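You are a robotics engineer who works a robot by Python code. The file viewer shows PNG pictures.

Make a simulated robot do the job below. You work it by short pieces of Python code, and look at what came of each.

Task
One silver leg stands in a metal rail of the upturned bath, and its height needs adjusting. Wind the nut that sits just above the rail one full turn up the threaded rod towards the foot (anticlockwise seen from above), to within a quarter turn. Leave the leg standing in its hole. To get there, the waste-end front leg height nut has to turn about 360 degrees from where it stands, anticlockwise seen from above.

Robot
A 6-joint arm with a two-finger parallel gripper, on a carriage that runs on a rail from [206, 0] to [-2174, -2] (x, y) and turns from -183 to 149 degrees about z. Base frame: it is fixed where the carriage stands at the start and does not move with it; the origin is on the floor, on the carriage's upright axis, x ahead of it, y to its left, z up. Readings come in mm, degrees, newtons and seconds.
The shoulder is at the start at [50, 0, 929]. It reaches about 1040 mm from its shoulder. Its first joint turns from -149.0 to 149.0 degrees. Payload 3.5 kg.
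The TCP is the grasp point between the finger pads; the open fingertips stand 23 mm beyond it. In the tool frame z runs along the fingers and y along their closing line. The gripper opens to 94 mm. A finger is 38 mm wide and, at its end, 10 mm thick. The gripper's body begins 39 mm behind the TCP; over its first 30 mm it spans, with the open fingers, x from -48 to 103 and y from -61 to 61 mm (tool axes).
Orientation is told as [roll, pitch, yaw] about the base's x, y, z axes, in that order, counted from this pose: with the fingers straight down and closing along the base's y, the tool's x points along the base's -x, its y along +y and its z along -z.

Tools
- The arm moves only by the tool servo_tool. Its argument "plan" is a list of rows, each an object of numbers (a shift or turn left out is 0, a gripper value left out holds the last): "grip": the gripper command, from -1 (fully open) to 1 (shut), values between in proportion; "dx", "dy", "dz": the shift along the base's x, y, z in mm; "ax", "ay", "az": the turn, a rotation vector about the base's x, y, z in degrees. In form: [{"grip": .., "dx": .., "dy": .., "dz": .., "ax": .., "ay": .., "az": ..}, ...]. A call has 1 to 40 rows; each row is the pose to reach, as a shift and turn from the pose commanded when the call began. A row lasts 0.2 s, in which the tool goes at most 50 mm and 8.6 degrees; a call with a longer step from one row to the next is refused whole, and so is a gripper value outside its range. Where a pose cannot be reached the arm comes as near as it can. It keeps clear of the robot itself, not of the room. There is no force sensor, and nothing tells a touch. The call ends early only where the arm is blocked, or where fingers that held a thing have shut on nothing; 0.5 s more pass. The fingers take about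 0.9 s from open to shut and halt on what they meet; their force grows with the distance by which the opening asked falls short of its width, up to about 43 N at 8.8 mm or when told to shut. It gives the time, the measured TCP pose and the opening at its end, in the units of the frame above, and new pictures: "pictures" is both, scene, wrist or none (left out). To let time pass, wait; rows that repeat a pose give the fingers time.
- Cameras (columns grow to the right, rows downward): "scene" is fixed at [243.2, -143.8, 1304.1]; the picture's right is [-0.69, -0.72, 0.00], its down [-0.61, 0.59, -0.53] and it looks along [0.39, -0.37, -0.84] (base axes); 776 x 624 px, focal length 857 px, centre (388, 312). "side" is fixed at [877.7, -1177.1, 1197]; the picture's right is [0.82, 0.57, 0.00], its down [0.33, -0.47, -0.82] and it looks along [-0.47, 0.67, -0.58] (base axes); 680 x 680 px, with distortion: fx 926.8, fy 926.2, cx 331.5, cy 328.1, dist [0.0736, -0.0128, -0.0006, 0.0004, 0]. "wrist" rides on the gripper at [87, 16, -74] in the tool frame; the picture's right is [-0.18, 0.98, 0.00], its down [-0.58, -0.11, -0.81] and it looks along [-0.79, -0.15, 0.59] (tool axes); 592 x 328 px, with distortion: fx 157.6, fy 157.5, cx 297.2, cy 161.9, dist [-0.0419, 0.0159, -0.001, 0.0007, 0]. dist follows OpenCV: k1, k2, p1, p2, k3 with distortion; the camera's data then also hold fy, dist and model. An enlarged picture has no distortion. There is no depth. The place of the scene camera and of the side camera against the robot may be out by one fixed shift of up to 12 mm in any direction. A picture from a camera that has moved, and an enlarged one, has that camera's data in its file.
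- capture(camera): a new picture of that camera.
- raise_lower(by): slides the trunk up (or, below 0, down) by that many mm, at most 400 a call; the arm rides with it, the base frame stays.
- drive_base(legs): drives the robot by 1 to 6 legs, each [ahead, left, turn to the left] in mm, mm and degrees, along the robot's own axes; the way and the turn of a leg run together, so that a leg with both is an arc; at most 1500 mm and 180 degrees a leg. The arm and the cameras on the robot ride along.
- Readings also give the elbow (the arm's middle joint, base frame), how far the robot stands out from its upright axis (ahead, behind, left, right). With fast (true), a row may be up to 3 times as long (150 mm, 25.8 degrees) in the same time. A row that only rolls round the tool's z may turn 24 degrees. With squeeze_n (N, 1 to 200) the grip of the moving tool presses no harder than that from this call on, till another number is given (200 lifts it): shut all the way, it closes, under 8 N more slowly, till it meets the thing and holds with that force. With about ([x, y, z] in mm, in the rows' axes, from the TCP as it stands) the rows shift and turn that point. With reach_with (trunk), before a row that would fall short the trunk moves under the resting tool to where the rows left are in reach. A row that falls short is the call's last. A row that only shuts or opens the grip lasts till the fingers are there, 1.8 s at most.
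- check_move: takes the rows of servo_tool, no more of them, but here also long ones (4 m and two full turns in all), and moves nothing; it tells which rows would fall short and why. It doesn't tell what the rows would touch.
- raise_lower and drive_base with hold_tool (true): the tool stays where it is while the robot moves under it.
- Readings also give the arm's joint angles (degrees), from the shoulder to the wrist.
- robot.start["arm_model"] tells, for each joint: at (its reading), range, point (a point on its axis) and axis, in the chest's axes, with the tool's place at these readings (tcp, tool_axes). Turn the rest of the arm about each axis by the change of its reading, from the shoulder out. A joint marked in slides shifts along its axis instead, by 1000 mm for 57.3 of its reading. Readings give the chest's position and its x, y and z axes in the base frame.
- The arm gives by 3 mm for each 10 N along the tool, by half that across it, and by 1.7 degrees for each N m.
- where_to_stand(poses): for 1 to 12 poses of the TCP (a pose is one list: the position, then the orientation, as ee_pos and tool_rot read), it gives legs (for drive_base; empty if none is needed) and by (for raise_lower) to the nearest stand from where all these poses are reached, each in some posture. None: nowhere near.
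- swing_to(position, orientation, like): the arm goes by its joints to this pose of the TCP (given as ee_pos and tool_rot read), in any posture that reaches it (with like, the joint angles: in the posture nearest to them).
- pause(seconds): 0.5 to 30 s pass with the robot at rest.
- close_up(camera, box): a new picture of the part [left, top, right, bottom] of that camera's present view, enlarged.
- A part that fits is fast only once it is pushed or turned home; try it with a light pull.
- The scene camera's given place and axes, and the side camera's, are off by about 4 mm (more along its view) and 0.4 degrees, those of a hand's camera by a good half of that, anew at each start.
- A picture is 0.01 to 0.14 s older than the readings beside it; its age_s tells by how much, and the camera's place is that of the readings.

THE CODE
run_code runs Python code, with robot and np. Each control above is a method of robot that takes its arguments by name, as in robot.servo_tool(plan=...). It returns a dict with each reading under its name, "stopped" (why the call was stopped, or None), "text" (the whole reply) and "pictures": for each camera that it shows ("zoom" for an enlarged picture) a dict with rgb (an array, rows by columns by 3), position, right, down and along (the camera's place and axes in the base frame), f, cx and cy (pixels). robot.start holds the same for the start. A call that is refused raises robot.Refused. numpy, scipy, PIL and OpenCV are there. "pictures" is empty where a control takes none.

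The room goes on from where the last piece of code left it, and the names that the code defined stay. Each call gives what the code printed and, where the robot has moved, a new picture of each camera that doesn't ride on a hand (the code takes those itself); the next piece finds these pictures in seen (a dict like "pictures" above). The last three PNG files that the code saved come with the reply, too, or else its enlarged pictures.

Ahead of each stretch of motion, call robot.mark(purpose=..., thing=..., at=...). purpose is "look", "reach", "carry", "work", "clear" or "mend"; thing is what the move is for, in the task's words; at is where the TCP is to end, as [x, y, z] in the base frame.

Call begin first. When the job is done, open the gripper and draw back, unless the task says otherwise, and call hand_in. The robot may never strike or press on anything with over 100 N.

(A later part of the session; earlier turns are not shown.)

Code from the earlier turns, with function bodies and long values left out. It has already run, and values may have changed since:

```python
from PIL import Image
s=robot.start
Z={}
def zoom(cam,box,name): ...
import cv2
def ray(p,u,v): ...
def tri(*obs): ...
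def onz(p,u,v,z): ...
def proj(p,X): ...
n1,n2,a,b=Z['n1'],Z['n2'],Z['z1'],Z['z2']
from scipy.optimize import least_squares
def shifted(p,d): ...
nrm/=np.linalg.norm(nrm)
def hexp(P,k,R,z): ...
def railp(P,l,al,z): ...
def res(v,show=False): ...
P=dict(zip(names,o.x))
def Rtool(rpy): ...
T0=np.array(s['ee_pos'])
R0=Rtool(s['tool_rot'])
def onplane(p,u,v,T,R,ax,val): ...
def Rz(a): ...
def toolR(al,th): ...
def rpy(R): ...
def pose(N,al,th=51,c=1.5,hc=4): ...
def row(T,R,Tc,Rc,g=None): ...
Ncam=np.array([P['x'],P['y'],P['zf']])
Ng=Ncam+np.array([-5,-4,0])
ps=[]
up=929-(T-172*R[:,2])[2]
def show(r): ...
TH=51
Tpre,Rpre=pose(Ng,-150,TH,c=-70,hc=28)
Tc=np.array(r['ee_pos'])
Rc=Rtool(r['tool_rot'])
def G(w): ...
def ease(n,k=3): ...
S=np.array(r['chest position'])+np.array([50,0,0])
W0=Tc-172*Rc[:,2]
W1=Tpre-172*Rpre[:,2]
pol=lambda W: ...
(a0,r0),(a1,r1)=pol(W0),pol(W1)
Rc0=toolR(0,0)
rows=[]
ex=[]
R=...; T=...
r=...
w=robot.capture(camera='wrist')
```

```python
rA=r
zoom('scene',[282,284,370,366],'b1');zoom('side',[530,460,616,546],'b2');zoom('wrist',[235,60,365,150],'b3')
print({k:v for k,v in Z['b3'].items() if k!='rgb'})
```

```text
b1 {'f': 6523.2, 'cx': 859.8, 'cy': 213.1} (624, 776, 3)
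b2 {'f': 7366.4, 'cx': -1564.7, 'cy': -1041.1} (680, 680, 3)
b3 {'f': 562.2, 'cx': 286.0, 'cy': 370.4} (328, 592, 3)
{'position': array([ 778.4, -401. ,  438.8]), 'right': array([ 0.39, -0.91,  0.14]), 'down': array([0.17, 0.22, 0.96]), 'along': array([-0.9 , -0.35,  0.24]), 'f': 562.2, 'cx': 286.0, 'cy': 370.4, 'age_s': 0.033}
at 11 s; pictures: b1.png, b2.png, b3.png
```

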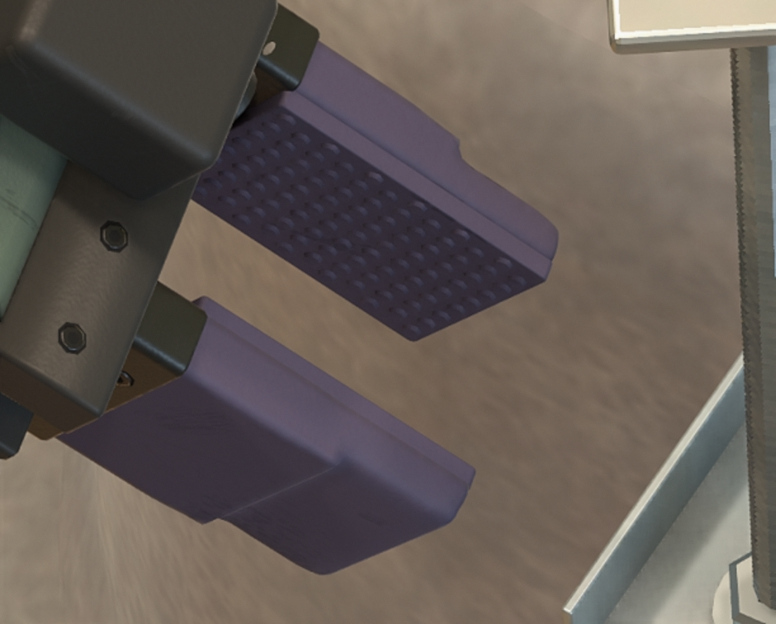

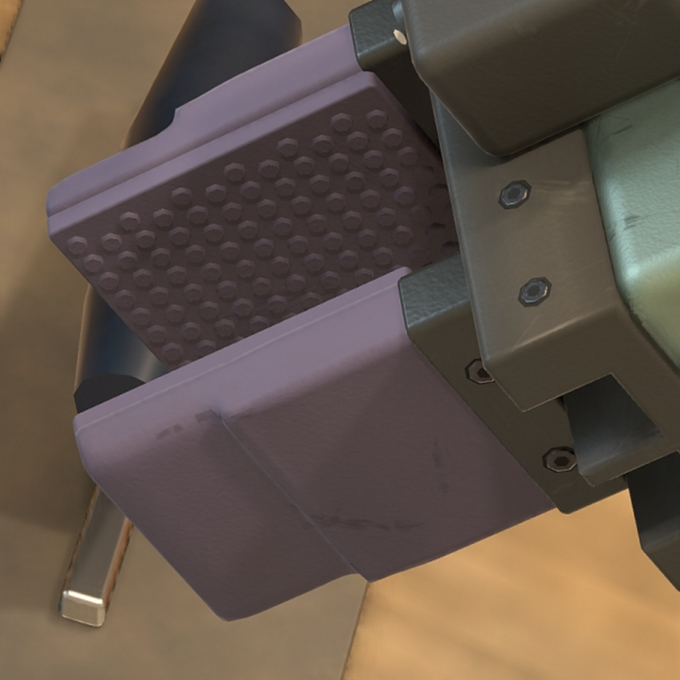

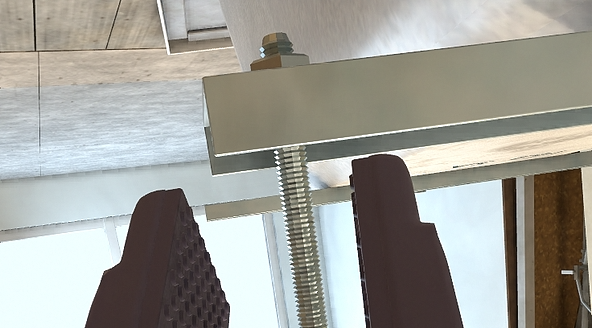

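```python
b1,b2,b3=Z['b1'],Z['b2'],Z['b3']
sh=P['sh'];C1=lambda p:shifted(p,nrm*sh);C2=lambda p:shifted(p,-nrm*sh)
TA=np.array(rA['ee_pos']);RA=Rtool(rA['tool_rot'])
pairs={'+y tip':((546,280),(73,416)),'+y rear':((280,106),(407,266)),'-y tip':((477,468),(48,236)),'-y rear':((204,295),(379,85))}
X={}
for k,(u1,u2) in pairs.items():
    X[k],e=tri((C1(b1),*u1),(C2(b2),*u2));print(k,X[k],e,RA.T@(X[k]-TA))
mid=(X['+y tip']+X['-y tip'])/2
off=mid-(TA+RA@[-19,0,23]);print('cam - robot',off)
print('lower tip',onplane(C1(b1),414,343,TA+off,RA,1,(RA.T@(X['+y tip']-TA-off))[1]))
print('z axis',(X['+y tip']+X['-y tip']-X['+y rear']-X['-y rear'])/np.linalg.norm(X['+y tip']+X['-y tip']-X['+y rear']-X['-y rear'])*100,RA[:,2]*100)
N=Ncam-off;print('N',N)
# box corners
for u1,u2 in [((283,256),(442,167)),((315,168),(452,226)),((187,192),(537,123)),((221,107),(550,182))]:
    Xb,e=tri((C1(Z['a1']),*u1),(C2(Z['a2']),*u2));print('box',RA.T@(Xb-TA-off),e)
Xb,e=tri((C1(b1),269,47),(C2(b2),400,36));print('led',RA.T@(Xb-TA-off),e)
# wrist check
PP=dict(P,x=N[0],y=N[1],zf=N[2])
print(proj(b3,[N+[0,0,25],N+[0,0,70],railp(PP,26.1,23.8,16),railp(PP,26.1,23.8,-2),railp(PP,-24,23.8,16),TA+RA@[19,17,23],TA+RA@[19,-17,23],TA+RA@[19,26.5,23],TA+RA@[19,-26.5,23]]))
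ft=np.mean([tri((C1(a),315,80),(C2(b),407,111))[0],tri((C1(a),423,158),(C2(b),291,72))[0]],0);print('foot centre',ft-off)
```

```text
+y tip [ 656.57 -472.23  455.85] [0.25, 0.25] [-15.15  16.06  24.54]
+y rear [ 691.24 -451.93  487.64] [0.41, 0.41] [-14.67  15.79 -26.69]
-y tip [ 639.29 -442.43  455.64] [0.3, 0.3] [-14.96 -18.38  24.74]
-y rear [ 674.35 -421.84  487.61] [0.04, 0.04] [-14.3  -18.72 -26.97]
cam - robot [ 0.45  1.61 -4.1 ]
lower tip [17.99 17.22 23.  ]
z axis [-67.73 -39.71 -61.93] [-67.44 -38.85 -62.8 ]
N [ 610.38 -479.99  405.  ]
box [-46.4  -15.22 -46.9 ] [0.12, 0.12]
box [-48.64  13.7  -48.11] [0.58, 0.58]
box [-46.19 -14.89 -80.02] [0.14, 0.14]
box [-47.85  13.44 -80.83] [0.58, 0.58]
led [-46.26   6.83 -45.05] [0.5, 0.5]
[[301.11 196.14]
 [319.22 335.09]
 [224.   165.98]
 [212.12  92.  ]
 [219.78 184.  ]
 [357.12 171.82]
 [192.48 198.44]
 [405.84 163.94]
 [149.01 205.47]]
foot centre [ 610.65 -479.15  602.83]
at 11 s; pictures: none, as the robot has not moved
```

```python
N=N+np.array([.6,.35,-.07]);A0=-159.65
Tg,Rg=pose(N,A0,TH,c=1.5,hc=4)
robot.mark(purpose='reach',thing='waste-end front leg height nut',at=[float(x) for x in Tg])
Rc=toolR(-150,TH);rows=[]
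for u in ease(6,2):
    T=TA+(Tg-TA)*u;T[2]=TA[2]
    rows.append(row(T,toolR(-150+(A0+150)*u,TH),TA,Rc))
r=robot.servo_tool(plan=rows);show(r);print(Tg);rB=r
zoom('scene',[325,310,413,392],'c1');zoom('side',[462,478,548,564],'c2');zoom('wrist',[235,50,365,140],'c3')
```

```text
{'stopped': None, 'clock': 12.9, 'ee_pos': [613.6, -476.5, 459.9], 'tool_rot': [-0.3, -51.0, -159.4], 'grip_width': 32.9, 'joint angles': [40.8, 0.0, 7.7, 7.2, -47.1, -112.1, 109.1], 'chest position': [190.5, 0.1, 567.5], 'robot x, y, heading': [190.0, -1.8, 0.0]}
[ 615.12 -478.1   438.17]
c1 {'f': 6523.2, 'cx': 532.6, 'cy': 15.2} (624, 776, 3)
c2 {'f': 7366.4, 'cx': -1030.9, 'cy': -1185.8} (680, 680, 3)
c3 {'f': 560.1, 'cx': 286.1, 'cy': 406.0} (328, 592, 3)
at 13 s; pictures: scene, side, c1.png, c2.png, c3.png
```

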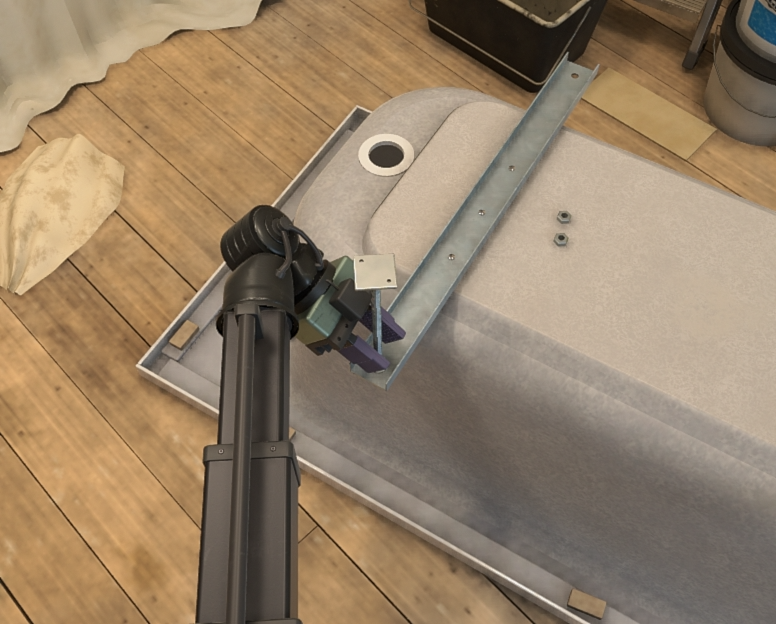

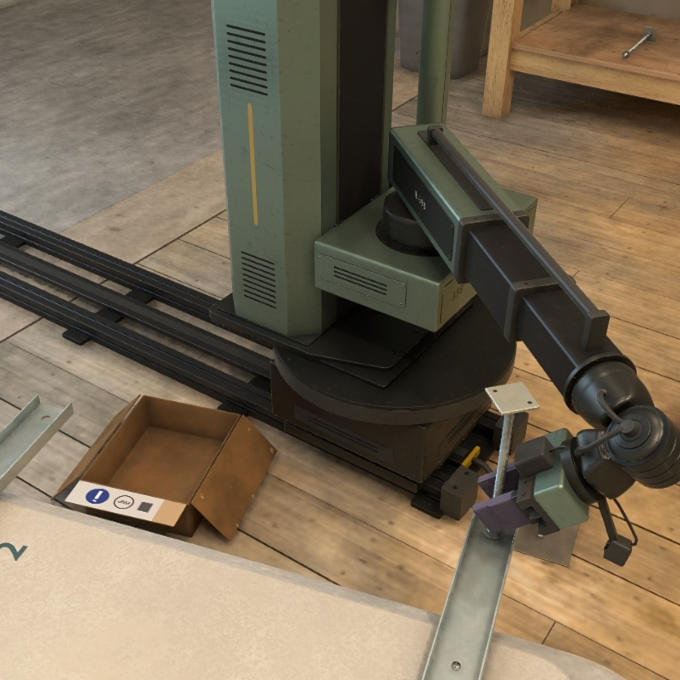

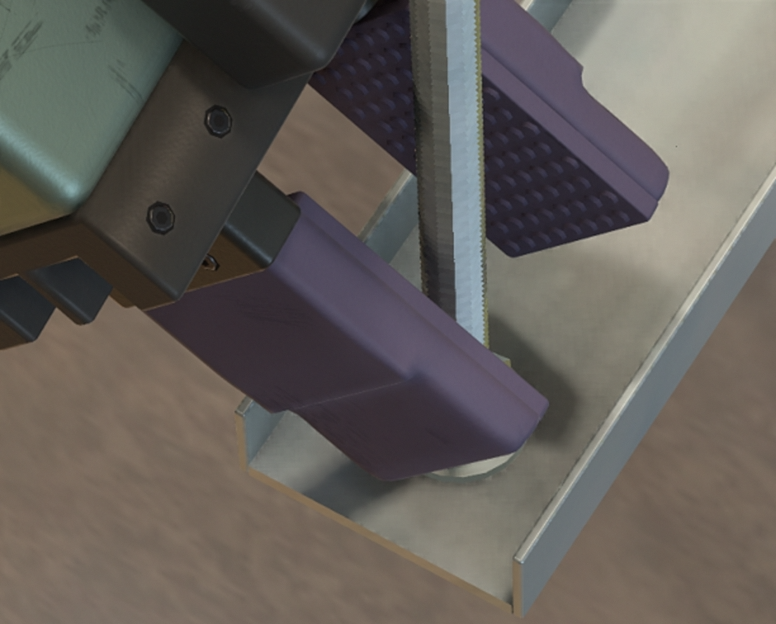

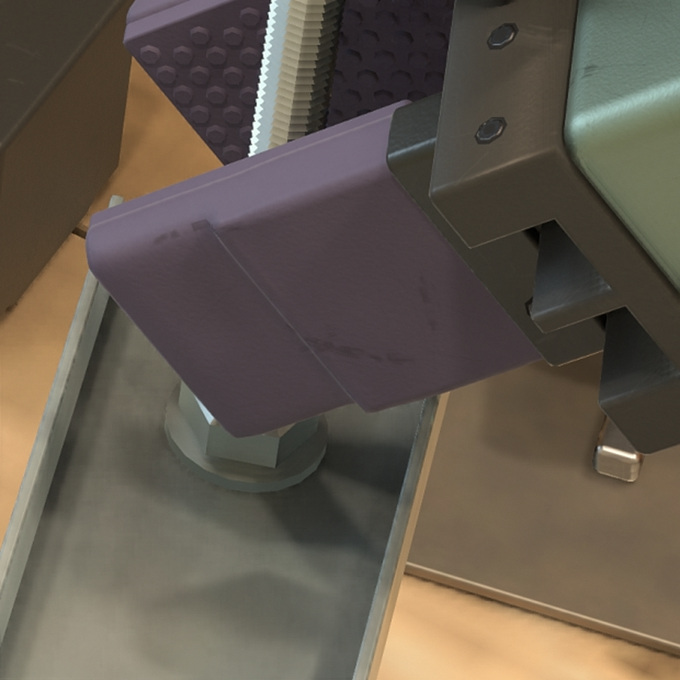

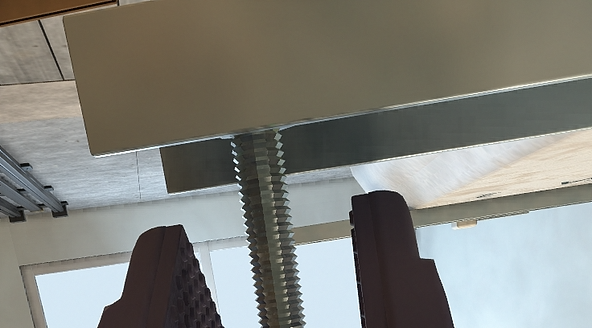

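```python
def fitT(obs,R,T0_):
    f=lambda T:np.concatenate([proj(c,T+R@np.array(p,float))[0]-uv for c,p,uv in obs])
    o=least_squares(f,T0_);return o.x,o.fun
def report(Tcam,R,al):
    h=np.array([np.cos(np.radians(al)),np.sin(np.radians(al)),0]);l=np.array([-h[1],h[0],0])
    d=Tcam+R@[19,0,23]-Ncam;print('c %.2f lat %.2f hc %.2f'%(d@h,d@l,d[2]));return d
c1,c2=C1(Z['c1']),C2(Z['c2']);y=17.2
obs=[(c1,(-18.5,y,22.5),(648,221)),(c1,(18.5,y,22.5),(511,258)),(c1,(-18.5,-y,22.5),(549,403)),(c1,(-18.2,-y,-29),(301,191)),
     (c2,(-18.5,-y,22.5),(123,43)),(c2,(-18.5,y,22.5),(92,215)),(c2,(-18.2,y,-29),(407,100))]
TB=np.array(rB['ee_pos']);RB=toolR(A0,TH)
Tcam,e=fitT(obs,RB,TB);print(Tcam,e,'cam-reading',Tcam-TB);report(Tcam,RB,A0)
obsA=[(C1(b1),(-18.5,y,22.5),(546,280)),(C1(b1),(18.5,y,22.5),(414,343)),(C1(b1),(-18.5,-y,22.5),(477,468)),(C1(b1),(-18.2,-y,-29),(204,295)),
     (C2(b2),(-18.5,-y,22.5),(48,236)),(C2(b2),(-18.5,y,22.5),(73,416)),(C2(b2),(-18.2,y,-29),(407,266))]
TcamA,e=fitT(obsA,toolR(-150,TH),TA);print(TcamA,e,TcamA-TA);print('moved',Tcam-TcamA,'asked',Tg-TA)
# wrist: wall top edge and rod
c3=Z['c3'];PP=dict(P,x=N[0],y=N[1],zf=N[2])
print(proj(c3,[N+[0,0,25],N+[0,0,45],railp(PP,26.1,23.8,16),railp(PP,-24,23.8,16),TB+RB@[18.5,17.2,22.5],TB+RB@[18.5,-17.2,22.5]]))
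```

```text
[ 614.89 -476.21  454.89] [ 1.53  1.35  0.28  2.24  2.04 -0.76  1.85 -0.65 -0.09 -0.68 -0.53  0.15
  5.94  0.02] cam-reading [ 1.29  0.29 -5.01]
c 1.36 lat -0.62 hc 24.76
[ 673.03 -442.71  455.39] [ 1.59  2.07 -0.28  0.37  1.63  1.21  3.33 -1.11  1.96 -0.54  0.9   0.3
  3.07 -0.7 ] [-0.27  1.29 -4.11]
moved [-58.14 -33.5   -0.5 ] asked [-58.18 -34.1  -21.33]
[[273.46 225.18]
 [287.22 323.46]
 [105.78 177.54]
 [176.56 207.52]
 [349.23 221.62]
 [187.17 246.67]]
at 13 s; pictures: none, as the robot has not moved
```

```python
r=robot.raise_lower(by=-20.7);show(r);rC=r
zoom('scene',[325,310,413,392],'d1');zoom('side',[462,478,548,564],'d2');zoom('scene',[335,240,423,322],'d3')
```

```text
{'stopped': None, 'clock': 13.7, 'ee_pos': [614.5, -477.5, 437.5], 'tool_rot': [-0.3, -51.0, -159.4], 'grip_width': 32.9, 'joint angles': [40.8, 0.0, 7.7, 7.2, -47.1, -112.1, 109.1], 'chest position': [190.4, -1.2, 546.0], 'robot x, y, heading': [190.0, -1.8, 0.0]}
d1 {'f': 6523.2, 'cx': 532.6, 'cy': 15.2} (624, 776, 3)
d2 {'f': 7366.4, 'cx': -1030.9, 'cy': -1185.8} (680, 680, 3)
d3 {'f': 6523.2, 'cx': 456.5, 'cy': 547.9} (624, 776, 3)
at 14 s; pictures: scene, side, d1.png, d2.png, d3.png
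```

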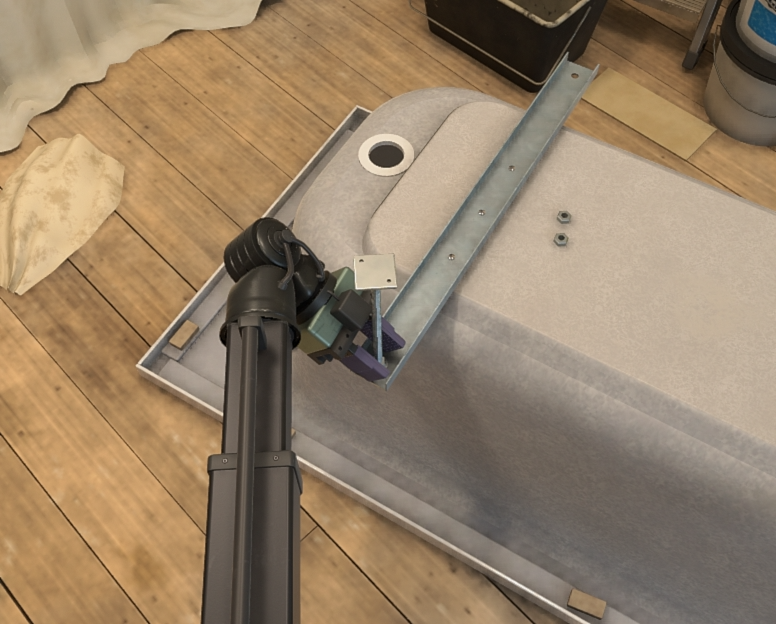

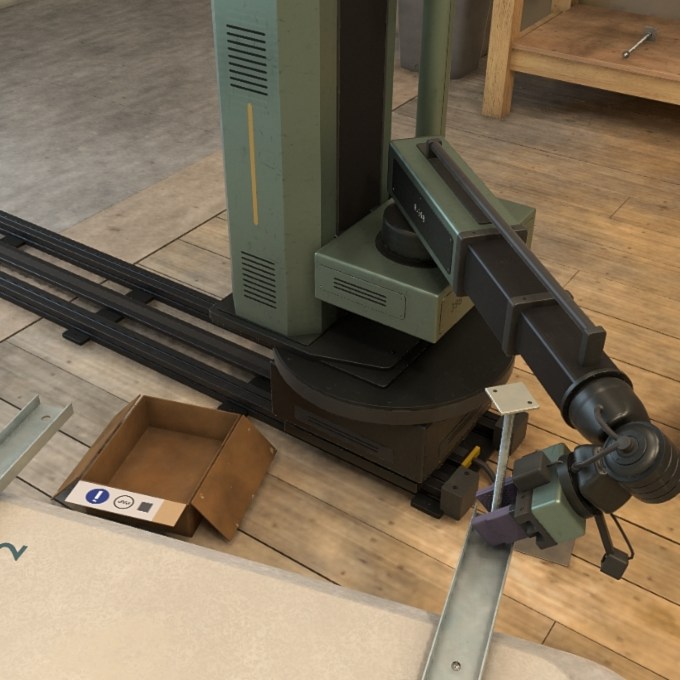

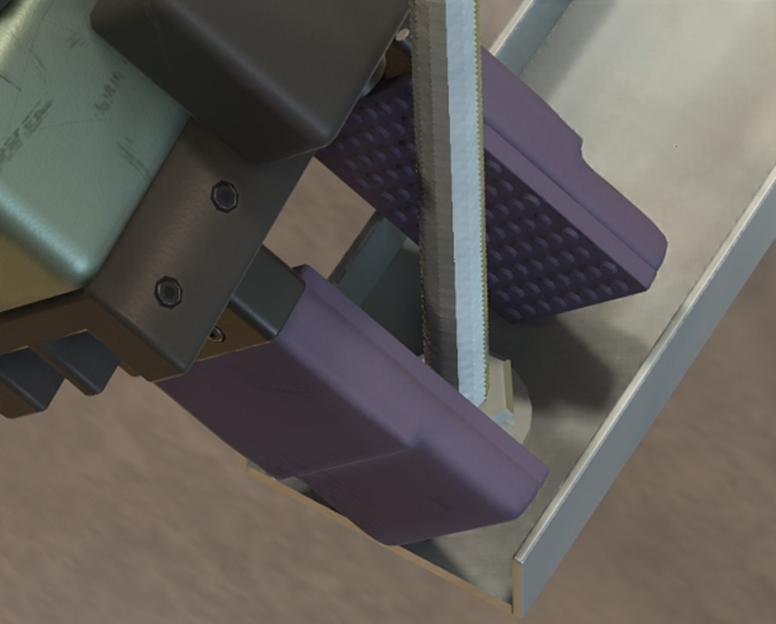

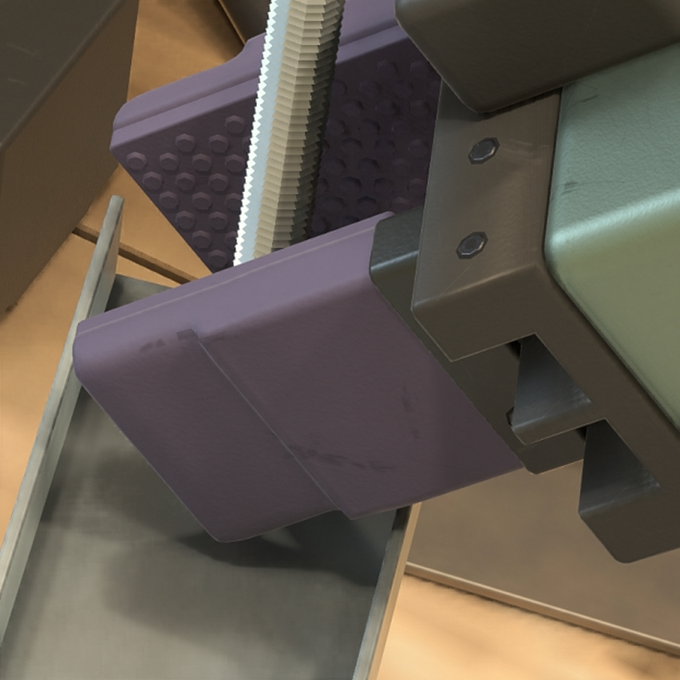

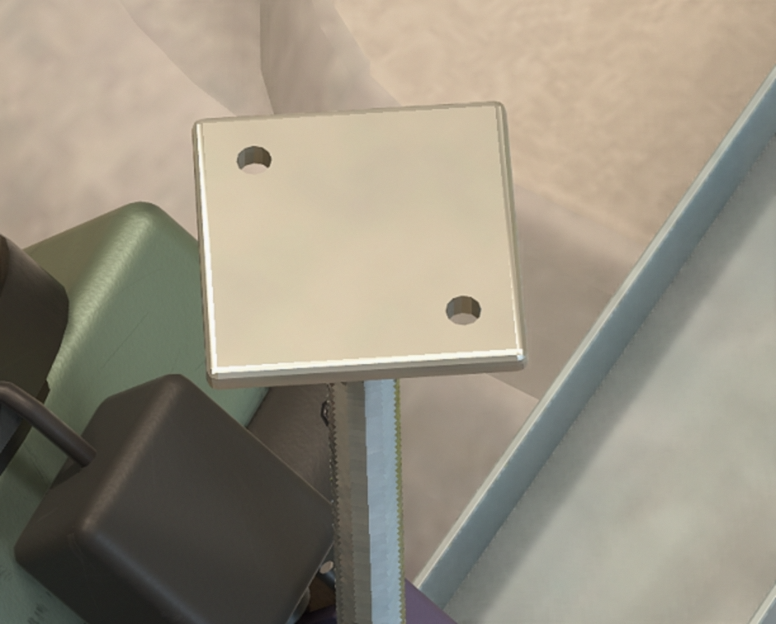

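```python
c1,c2=C1(Z['d1']),C2(Z['d2'])
obs=[(c1,(-18.5,y,22.5),(646,291)),(c1,(18.5,y,22.5),(512,324)),(c1,(-18.5,-y,22.5),(549,469)),(c1,(-18.2,-y,-29),(306,264)),
     (c2,(-18.5,-y,22.5),(110,151)),(c2,(-18.5,y,22.5),(78,323)),(c2,(-18.2,y,-29),(390,211))]
Tcam,e=fitT(obs,RB,TB);print(Tcam,e);report(Tcam,RB,A0)
def stroke(Trel,R,ang,n,rise=0,shift=np.zeros(3),k=2):
    # Trel: TCP relative to the rod axis
    out=[]
    for u in ease(n,k):
        d=Rz(ang*u)@(Trel+shift)-Trel;d[2]=rise*u
        out.append(dict(dx=float(d[0]),dy=float(d[1]),dz=float(d[2]),az=float(ang*u)))
    return out
print(robot.check_move(plan=stroke(Tcam-Ncam,RB,180,26))['text'])
```

```text
[ 614.93 -476.31  433.79] [ 1.75  0.48 -0.05  2.72  2.02  0.27  1.41 -1.47 -0.54 -1.62  0.04  0.01
  5.25  1.16]
c 1.36 lat -0.51 hc 3.65
every row is in reach
at 14 s; pictures: scene, side
```

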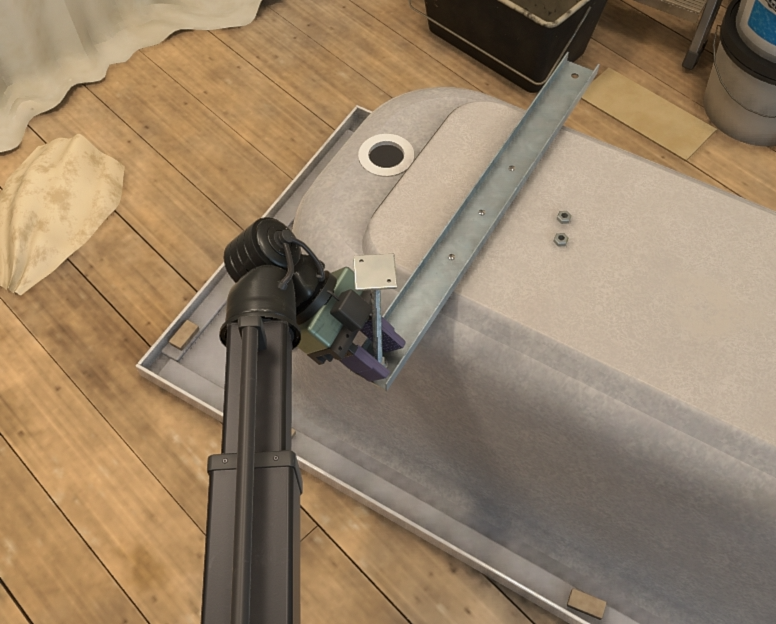

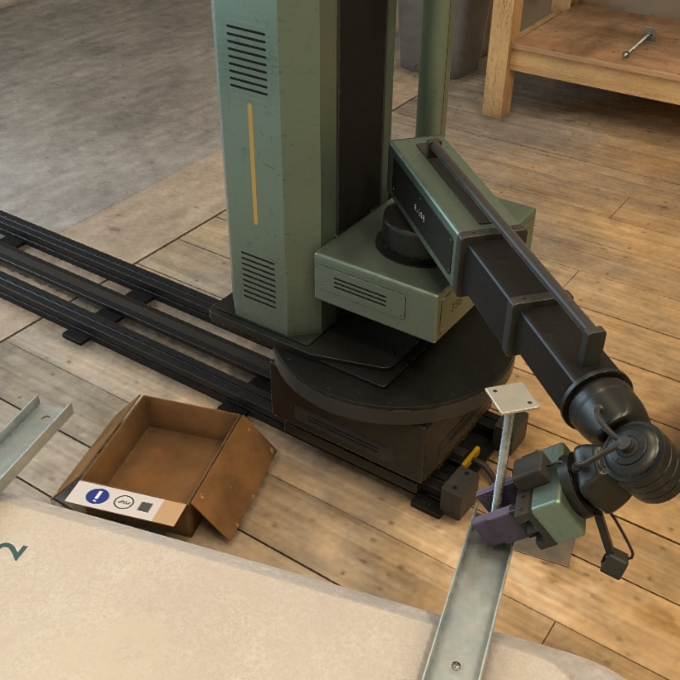

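```python
wz=zoom('wrist',[295,92,355,137],'e1');wz2=zoom('wrist',[232,100,292,145],'e2')
RA_=toolR(-150,TH)
for nm,c,uv,ax,val in [('step out',C1(b1),(457,139),0,-18),('step in',C1(b1),(461,158),0,-18),('step out',C2(b2),(175,109),0,-18),('step in',C2(b2),(172,124),0,-18),
    ('low step out',C1(b1),(203,523),0,18),('low step in',C1(b1),(221,518),0,18),('low step out',C2(b2),(369,582),0,18),('low step in',C2(b2),(358,574),0,18),('low tip',C2(b2),(228,621),0,18),('low tip',C1(b1),(322,575),0,18)]:
    print(nm,onplane(c,*uv,TcamA,RA_,ax,val))
print(RB.T@(wz['position']-np.array(rC['ee_pos'])),RB.T@wz['right']*100,RB.T@wz['along']*100)
cw=dict(Z['c3'],position=np.array([87,16,-74.]),right=R0.T@s['pictures']['wrist']['right'],down=R0.T@s['pictures']['wrist']['down'],along=R0.T@s['pictures']['wrist']['along'])
for uv in [(352,196),(402,193),(420,259),(433,260),(181,224),(140,235),(120,300),(105,306)]:
    print(uv,onplane(cw,*uv,np.zeros(3),np.eye(3),0,18.5))
```

```text
e1 {'f': 1132.8, 'cx': 94.0, 'cy': 507.6} (328, 592, 3)
e2 {'f': 1132.8, 'cx': 551.8, 'cy': 449.9} (328, 592, 3)
step out [-18.    29.83  -0.21]
step in [-18.    27.38   1.56]
step out [-18.   -30.29   1.08]
step in [-18.   -27.76   1.87]
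low step out [ 18.   -30.19  -0.2 ]
low step in [ 18.   -27.8    2.29]
low step out [18.   30.52  0.44]
low step in [18.   28.38  1.82]
low tip [18.   26.73 21.77]
low tip [ 18.   -26.77  21.56]
[ 87.41  13.74 -75.68] [-18.19  98.34   0.21] [-79.1  -14.76  59.37]
(352, 196) [18.5  17.03 28.55]
(402, 193) [18.5  26.93 26.8 ]
(420, 259) [18.5  27.62  6.34]
(433, 260) [18.5  29.78  5.58]
(181, 224) [ 18.5  -19.65  28.56]
(140, 235) [ 18.5  -28.71  27.01]
(120, 300) [ 18.5  -29.58   7.04]
(105, 306) [ 18.5  -32.47   5.93]
at 14 s; pictures: e1.png, e2.png
```

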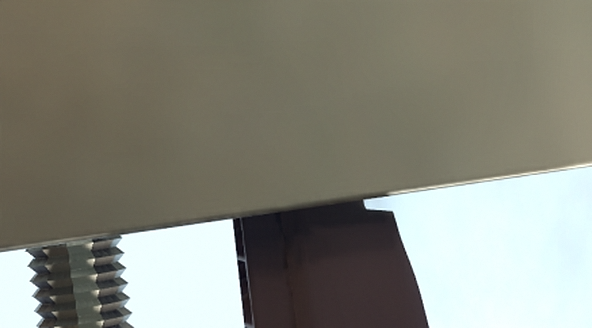

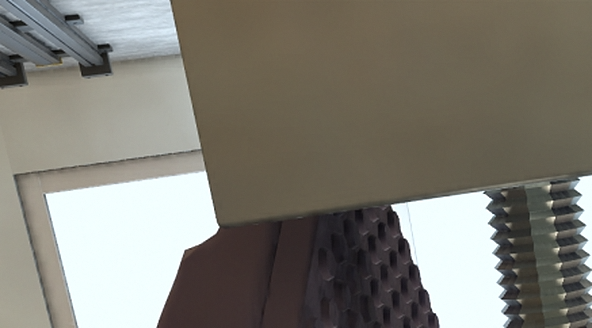

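```python
h=np.array([np.cos(np.radians(A0)),np.sin(np.radians(A0)),0]);l=np.array([-h[1],h[0],0])
d=0.8*h+0.5*l+np.array([0,0,1.0]);rw=dict(dx=float(d[0]),dy=float(d[1]),dz=float(d[2]))
r=robot.servo_tool(plan=[dict(rw,grip=G(26)),dict(rw,grip=1)]);show(r);rD=r
zoom('scene',[325,310,413,392],'d1');zoom('side',[462,478,548,564],'d2');zoom('wrist',[245,85,345,145],'d3')
```

```text
{'stopped': None, 'clock': 14.7, 'ee_pos': [615.0, -478.0, 437.3], 'tool_rot': [0.0, -51.3, -159.7], 'grip_width': 17.9, 'joint angles': [40.8, 0.0, 7.7, 7.2, -47.6, -112.1, 109.0], 'chest position': [190.6, -0.1, 545.4], 'robot x, y, heading': [190.0, -1.8, 0.0]}
d1 {'f': 6523.2, 'cx': 532.6, 'cy': 15.2} (624, 776, 3)
d2 {'f': 7366.4, 'cx': -1030.9, 'cy': -1185.8} (680, 680, 3)
d3 {'f': 849.2, 'cx': 308.4, 'cy': 419.4} (328, 592, 3)
at 15 s; pictures: scene, side, d1.png, d2.png, d3.png
```

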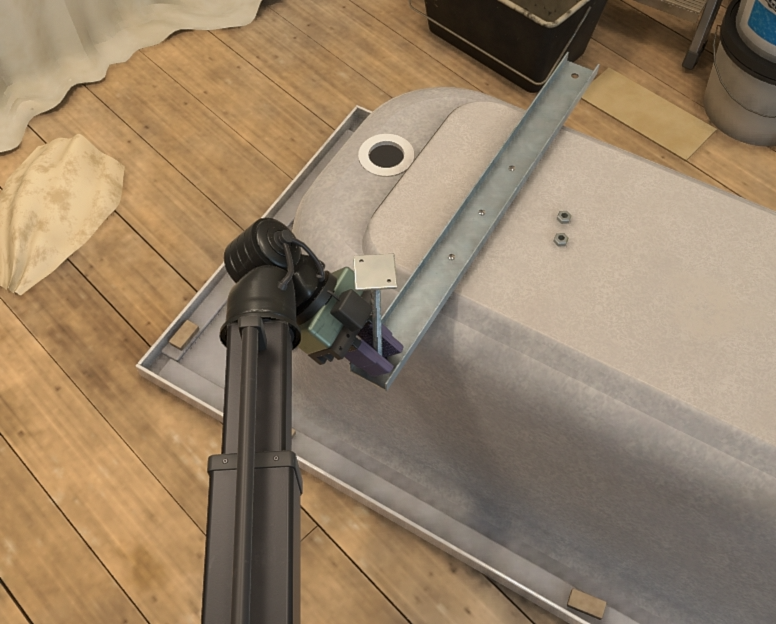

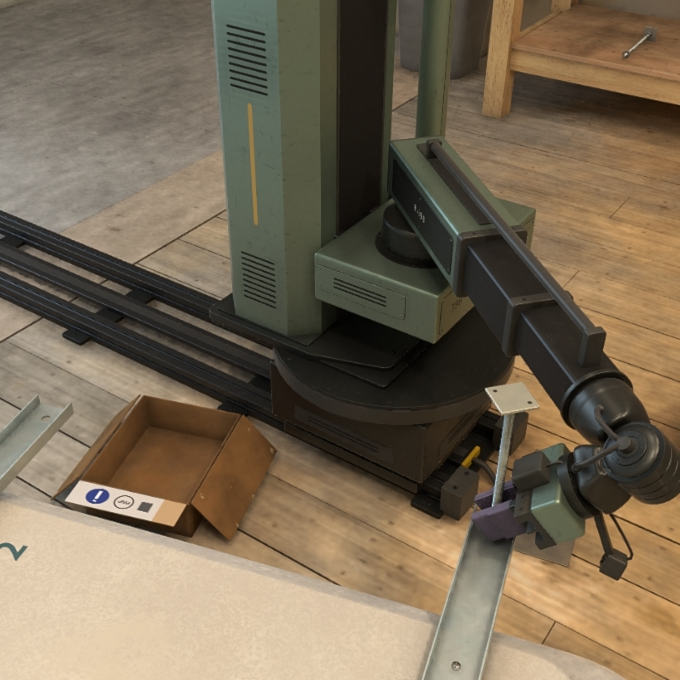

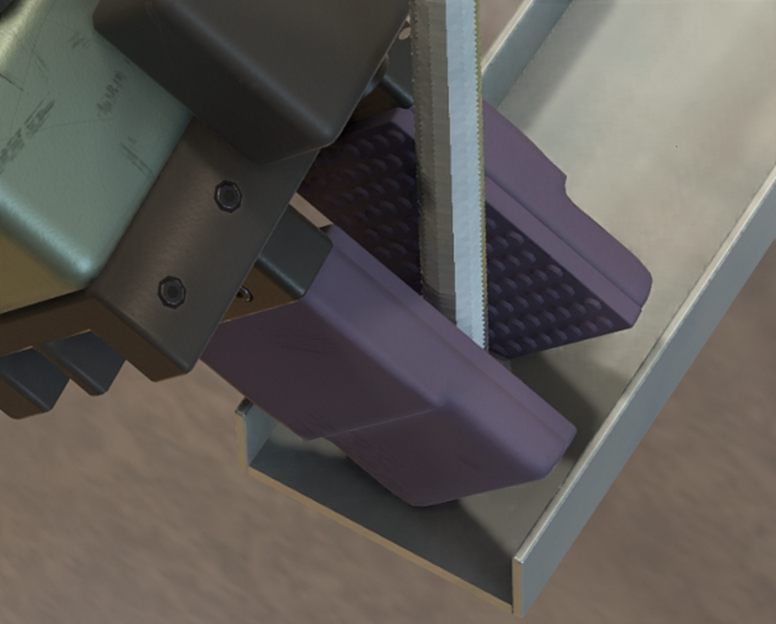

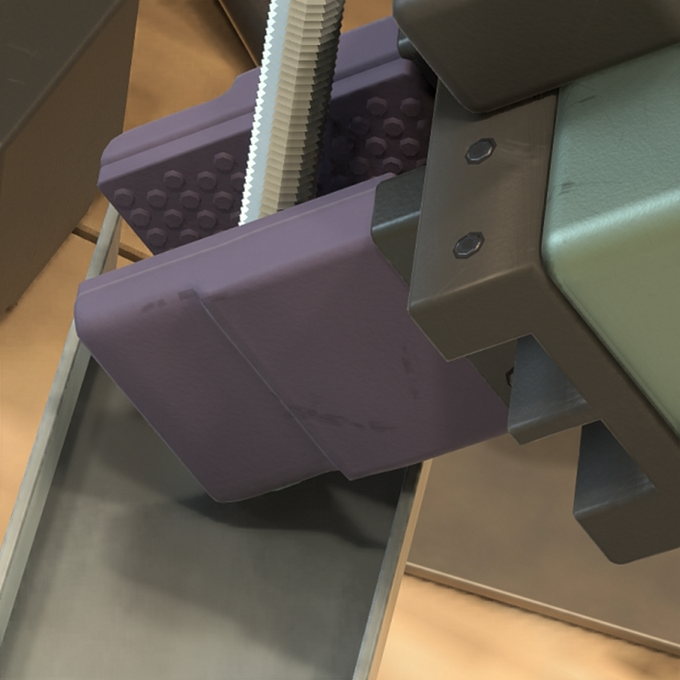

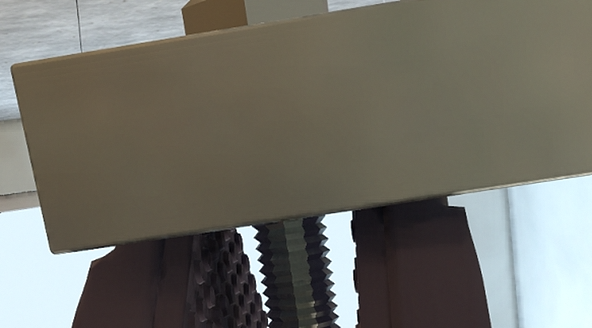

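```python
def fitTy(obs,R,T0_,y0):
    f=lambda v:np.concatenate([proj(c,v[:3]+R@(np.array(p,float)*[1,v[3],1]))[0]-uv for c,p,uv in obs])
    o=least_squares(f,[*T0_,y0]);print('half gap',round(o.x[3],2),'res',o.fun);return o.x[:3]
c1,c2=C1(Z['d1']),C2(Z['d2'])
obs=[(c1,(-18.5,1,22.5),(631,328)),(c1,(-18.5,-1,22.5),(577,428)),(c1,(-18.2,-1,-29),(333,223)),
     (c2,(-18.5,-1,22.5),(98,185)),(c2,(-18.5,1,22.5),(80,284)),(c2,(-18.2,1,-28.5),(393,172))]
Tcam=fitTy(obs,RB,TB,9);print(Tcam);report(Tcam,RB,A0)
for nm,u1 in [('before',(225,196)),('after',(228,196))]: print(onz(c1,*u1,480))
```

```text
half gap 9.75 res [ 0.43  0.22 -0.37  1.    1.3  -0.79  0.56 -0.26  0.68 -0.86  0.08  0.97]
[ 614.46 -476.78  434.21]
c 1.96 lat -0.24 hc 4.07
[ 629.93 -450.11  480.  ]
[ 629.63 -450.42  480.  ]
at 15 s; pictures: none, as the robot has not moved
```

```python
Trel=pose(np.zeros(3),A0,TH,c=2.1,hc=4.1)[0]
Nr=np.array([610.7,-479.4,404.5])
robot.mark(purpose='work',thing='waste-end front leg height nut',at=[float(x) for x in Nr+Rz(180)@Trel])
r=robot.servo_tool(plan=stroke(Trel,RB,90,17,rise=0.4));show(r)
zoom('scene',[335,320,423,402],'d1');zoom('side',[455,482,531,558],'d2');zoom('wrist',[245,80,345,140],'d3')
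```

```text
{'stopped': None, 'clock': 18.6, 'ee_pos': [608.3, -474.7, 437.3], 'tool_rot': [0.2, -51.1, -69.7], 'grip_width': 17.9, 'joint angles': [47.4, 0.0, 2.3, 2.0, -24.9, -43.8, 32.9], 'chest position': [190.0, 0.0, 546.2], 'robot x, y, heading': [190.0, -1.8, 0.0]}
d1 {'f': 6523.2, 'cx': 456.5, 'cy': -60.9} (624, 776, 3)
d2 {'f': 8333.5, 'cx': -1104.1, 'cy': -1378.0} (680, 680, 3)
d3 {'f': 846.0, 'cx': 308.4, 'cy': 445.8} (328, 592, 3)
at 19 s; pictures: scene, side, d1.png, d2.png, d3.png
```

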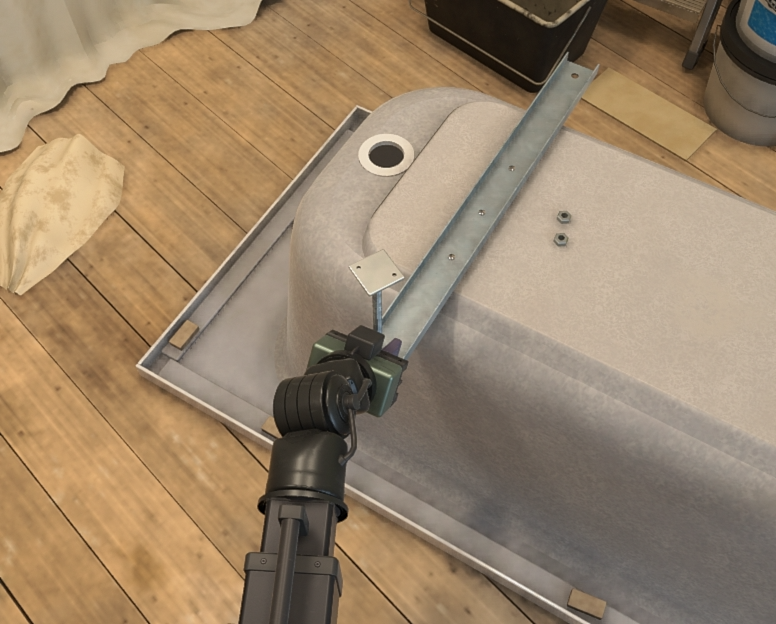

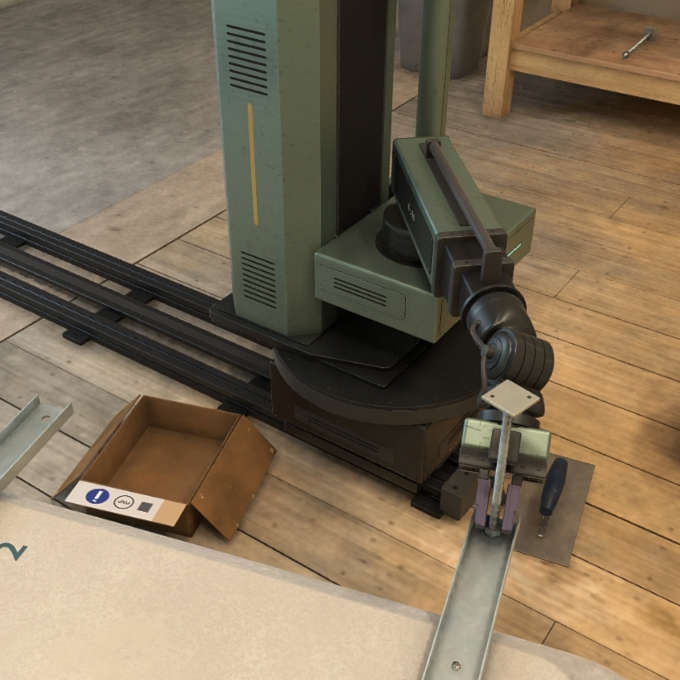

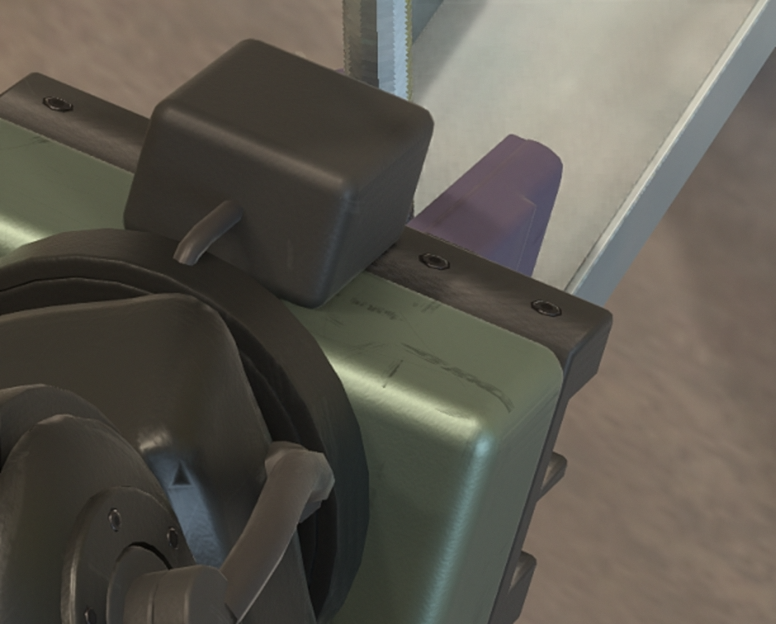

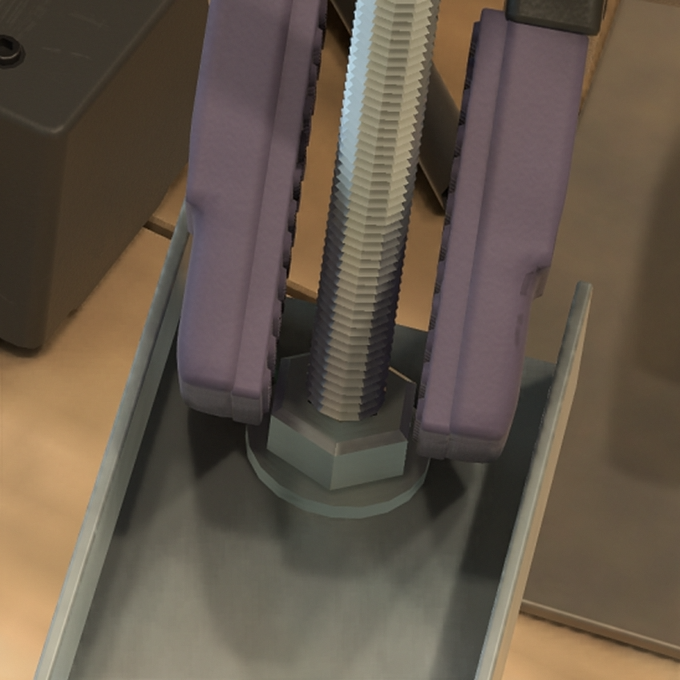

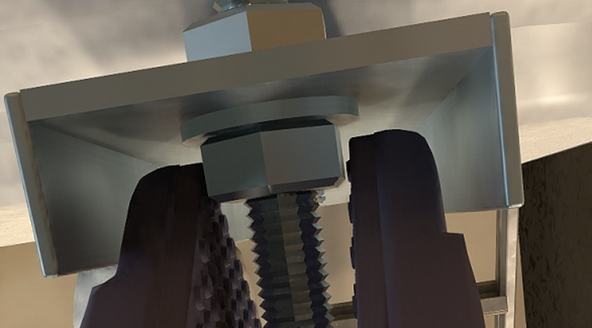

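```python
rE=r;Z['E1'],Z['E2'],Z['E3']=Z['d1'],Z['d2'],Z['d3']
zoom('scene',[335,240,423,322],'f1');zoom('side',[475,365,551,441],'f2');zoom('wrist',[260,65,326,120],'f3')
```

```text
f1 {'f': 6523.2, 'cx': 456.5, 'cy': 547.9} (624, 776, 3)
f2 {'f': 8306.3, 'cx': -1280.4, 'cy': -330.1} (680, 680, 3)
f3 {'f': 919.0, 'cx': 321.2, 'cy': 573.2} (328, 592, 3)
at 19 s; pictures: f1.png, f2.png, f3.png
```

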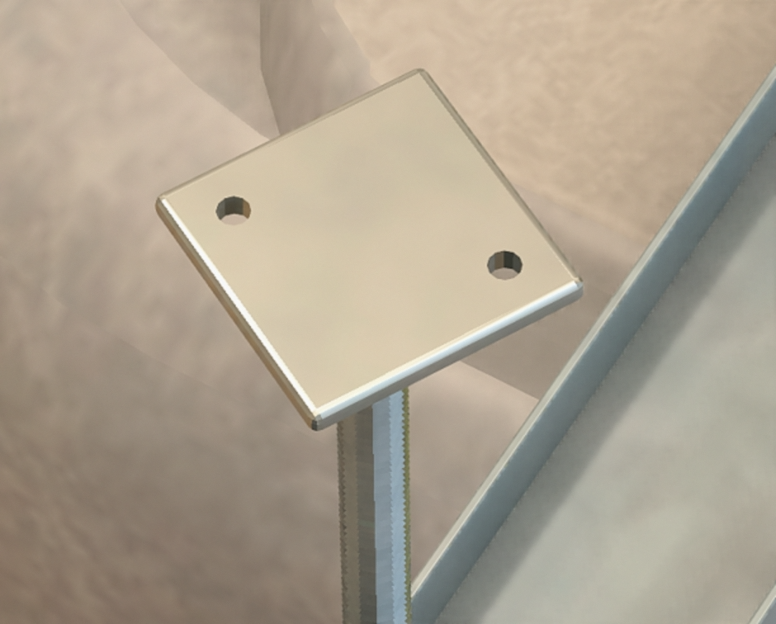

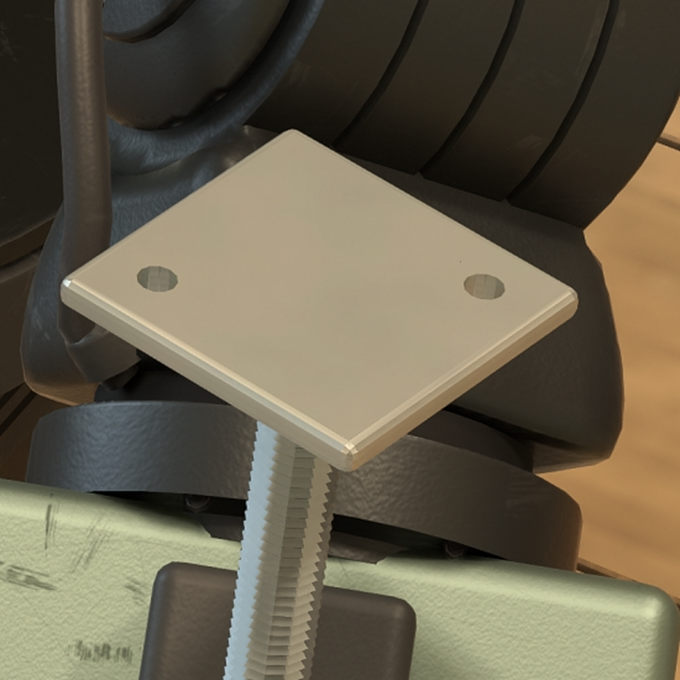

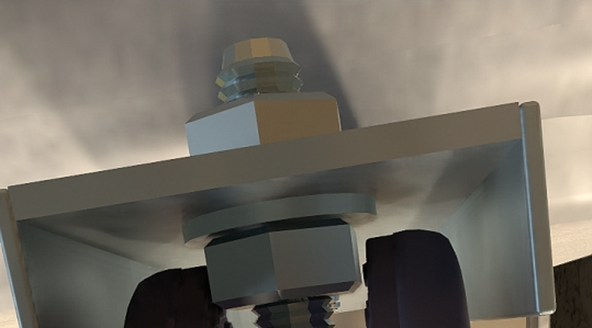

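```python
def foot(ca,h1,h2,cb,k1,k2):
    X1,e1=tri((C1(ca),*h1),(C2(cb),*k1));X2,e2=tri((C1(ca),*h2),(C2(cb),*k2));d=X1-X2
    print('foot centre',(X1+X2)/2,'angle %.1f'%np.degrees(np.arctan2(d[1],d[0])),e1,e2)
foot(a,(315,80),(423,158),b,(407,111),(291,72))
foot(Z['f1'],(254,160),(463,310),b,(407,111),(291,72))
foot(Z['f1'],(233.5,210),(504.5,265),Z['f2'],(484,286.5),(157,278.5))
RE=toolR(A0+90,TH);c1,c2=C1(Z['E1']),C2(Z['E2'])
obs=[(c1,(-18.5,-1,22.5),(511,135)),(c2,(-18.5,-1,22.5),(261,398)),(c2,(-18.5,1,22.5),(420,430)),(c2,(-18.2,1,-28.5),(482,10)),(c2,(18.5,-1,22.5),(259,424)),(c2,(18.5,1,22.5),(417,456))]
Tcam=fitTy(obs,RE,TB,9);print(Tcam);report(Tcam,RE,A0+90)
def nutfit(obs,yaw0):
    def f(v):
        Q=dict(P,x=v[0],y=v[1],zf=v[2],yaw=v[3]);lv={'c':('R','zc'),'b':('R','zb'),'t':('Rt','zt')}
        return np.concatenate([proj(c,hexp(Q,k,P[lv[l][0]],P[lv[l][1]]))[0]-uv for c,k,l,uv in obs]+[0.5*(v[:2]-Ncam[:2])])
    o=least_squares(f,[*Ncam,yaw0]);print('nut shift',o.x[:3]-Ncam,'yaw %.1f'%o.x[3],'rms %.1f'%np.sqrt(np.mean(o.fun**2)))
nutfit([(c2,0,'c',(334,455)),(c2,0,'b',(331,489)),(c2,1,'c',(405,442)),(c2,1,'b',(402,474)),(c2,-1,'c',(271,417)),(c2,-1,'b',(267,451)),(c2,2,'c',(416,384))],-70)
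```

```text
foot centre [ 611.1  -477.54  598.73] angle 4.9 [0.88, 0.88] [0.48, 0.48]
foot centre [ 610.95 -477.31  598.5 ] angle 5.0 [0.74, 0.74] [0.5, 0.5]
foot centre [ 609.69 -477.99  598.49] angle 32.4 [0.58, 0.58] [0.5, 0.5]
half gap 9.75 res [ 0.34 -0.12 -1.25  1.35  0.84 -0.52  0.19  3.31  1.39 -0.74 -0.91 -3.53]
[ 609.14 -475.    434.3 ]
c 2.16 lat -0.41 hc 4.16
nut shift [-0.84  0.91 -1.  ] yaw -69.5 rms 1.1
at 19 s; pictures: none, as the robot has not moved
```

```python
tm1=cv2.cvtColor(Z['f1']['rgb'],cv2.COLOR_RGB2GRAY)[210-24:210+25,234-28:234+29].copy()
tm2=cv2.cvtColor(Z['f2']['rgb'],cv2.COLOR_RGB2GRAY)[279-20:279+21,157-30:157+31].copy()
def holes(p,tm,dx,dy):
    g=cv2.cvtColor(p['rgb'],cv2.COLOR_RGB2GRAY);m=cv2.matchTemplate(g,tm,cv2.TM_CCOEFF_NORMED);out=[]
    for i in range(2):
        _,mx,_,(u,v)=cv2.minMaxLoc(m);out.append((u+dx,v+dy,round(mx,2)));m[max(0,v-50):v+50,max(0,u-50):u+50]=-1
    return out
def legstate():
    p1=robot.close_up(camera='scene',box=[335,240,423,322])['pictures']['zoom'];p2=robot.close_up(camera='side',box=[475,365,551,441])['pictures']['zoom']
    H1=holes(p1,tm1,27.5,24);H2=holes(p2,tm2,30,19.5)
    best=None
    for o in (H2,H2[::-1]):
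        t=[tri((C1(p1),*h[:2]),(C2(p2),*k[:2])) for h,k in zip(H1,o)];e=sum(x[1][0] for x in t)+abs(t[0][0][2]-t[1][0][2])
        if best is None or e<best[0]:best=(e,t)
    X1,X2=best[1][0][0],best[1][1][0];d=X1-X2;an=(np.degrees(np.arctan2(d[1],d[0]))-4.9)%180
    print('leg turn (mod 180) %.1f'%an,'foot',(X1+X2)/2,'err %.1f'%best[0],[h[2] for h in H1+H2])
    Z['f1n'],Z['f2n']=p1,p2
    return an
legstate()
AL=A0+90
def trel(al): return pose(np.zeros(3),al,TH,c=2.1,hc=4.1)[0]
r=robot.servo_tool(plan=stroke(trel(AL),None,24,5,rise=0.1,k=1));AL+=24;show(r);legstate()
zoom('side',[455,482,531,558],'d2');zoom('wrist',[260,65,326,120],'d3')
```

```text
leg turn (mod 180) 27.6 foot [ 609.71 -478.03  598.53] err 1.2 [1.0, 0.96, 1.0, 0.97]
{'stopped': None, 'clock': 20.1, 'ee_pos': [606.7, -476.0, 438.5], 'tool_rot': [0.2, -51.2, -45.7], 'grip_width': 17.9, 'joint angles': [54.3, 0.0, 2.2, 1.8, 10.7, -39.7, -13.6], 'chest position': [190.0, 0.1, 546.3], 'robot x, y, heading': [190.0, -1.8, 0.0]}
leg turn (mod 180) 47.5 foot [ 610.08 -478.35  598.42] err 1.1 [0.99, 0.97, 0.98, 0.93]
d2 {'f': 8333.5, 'cx': -1104.1, 'cy': -1378.0} (680, 680, 3)
d3 {'f': 919.0, 'cx': 321.2, 'cy': 573.2} (328, 592, 3)
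at 20 s; pictures: scene, side, d2.png, d3.png
```

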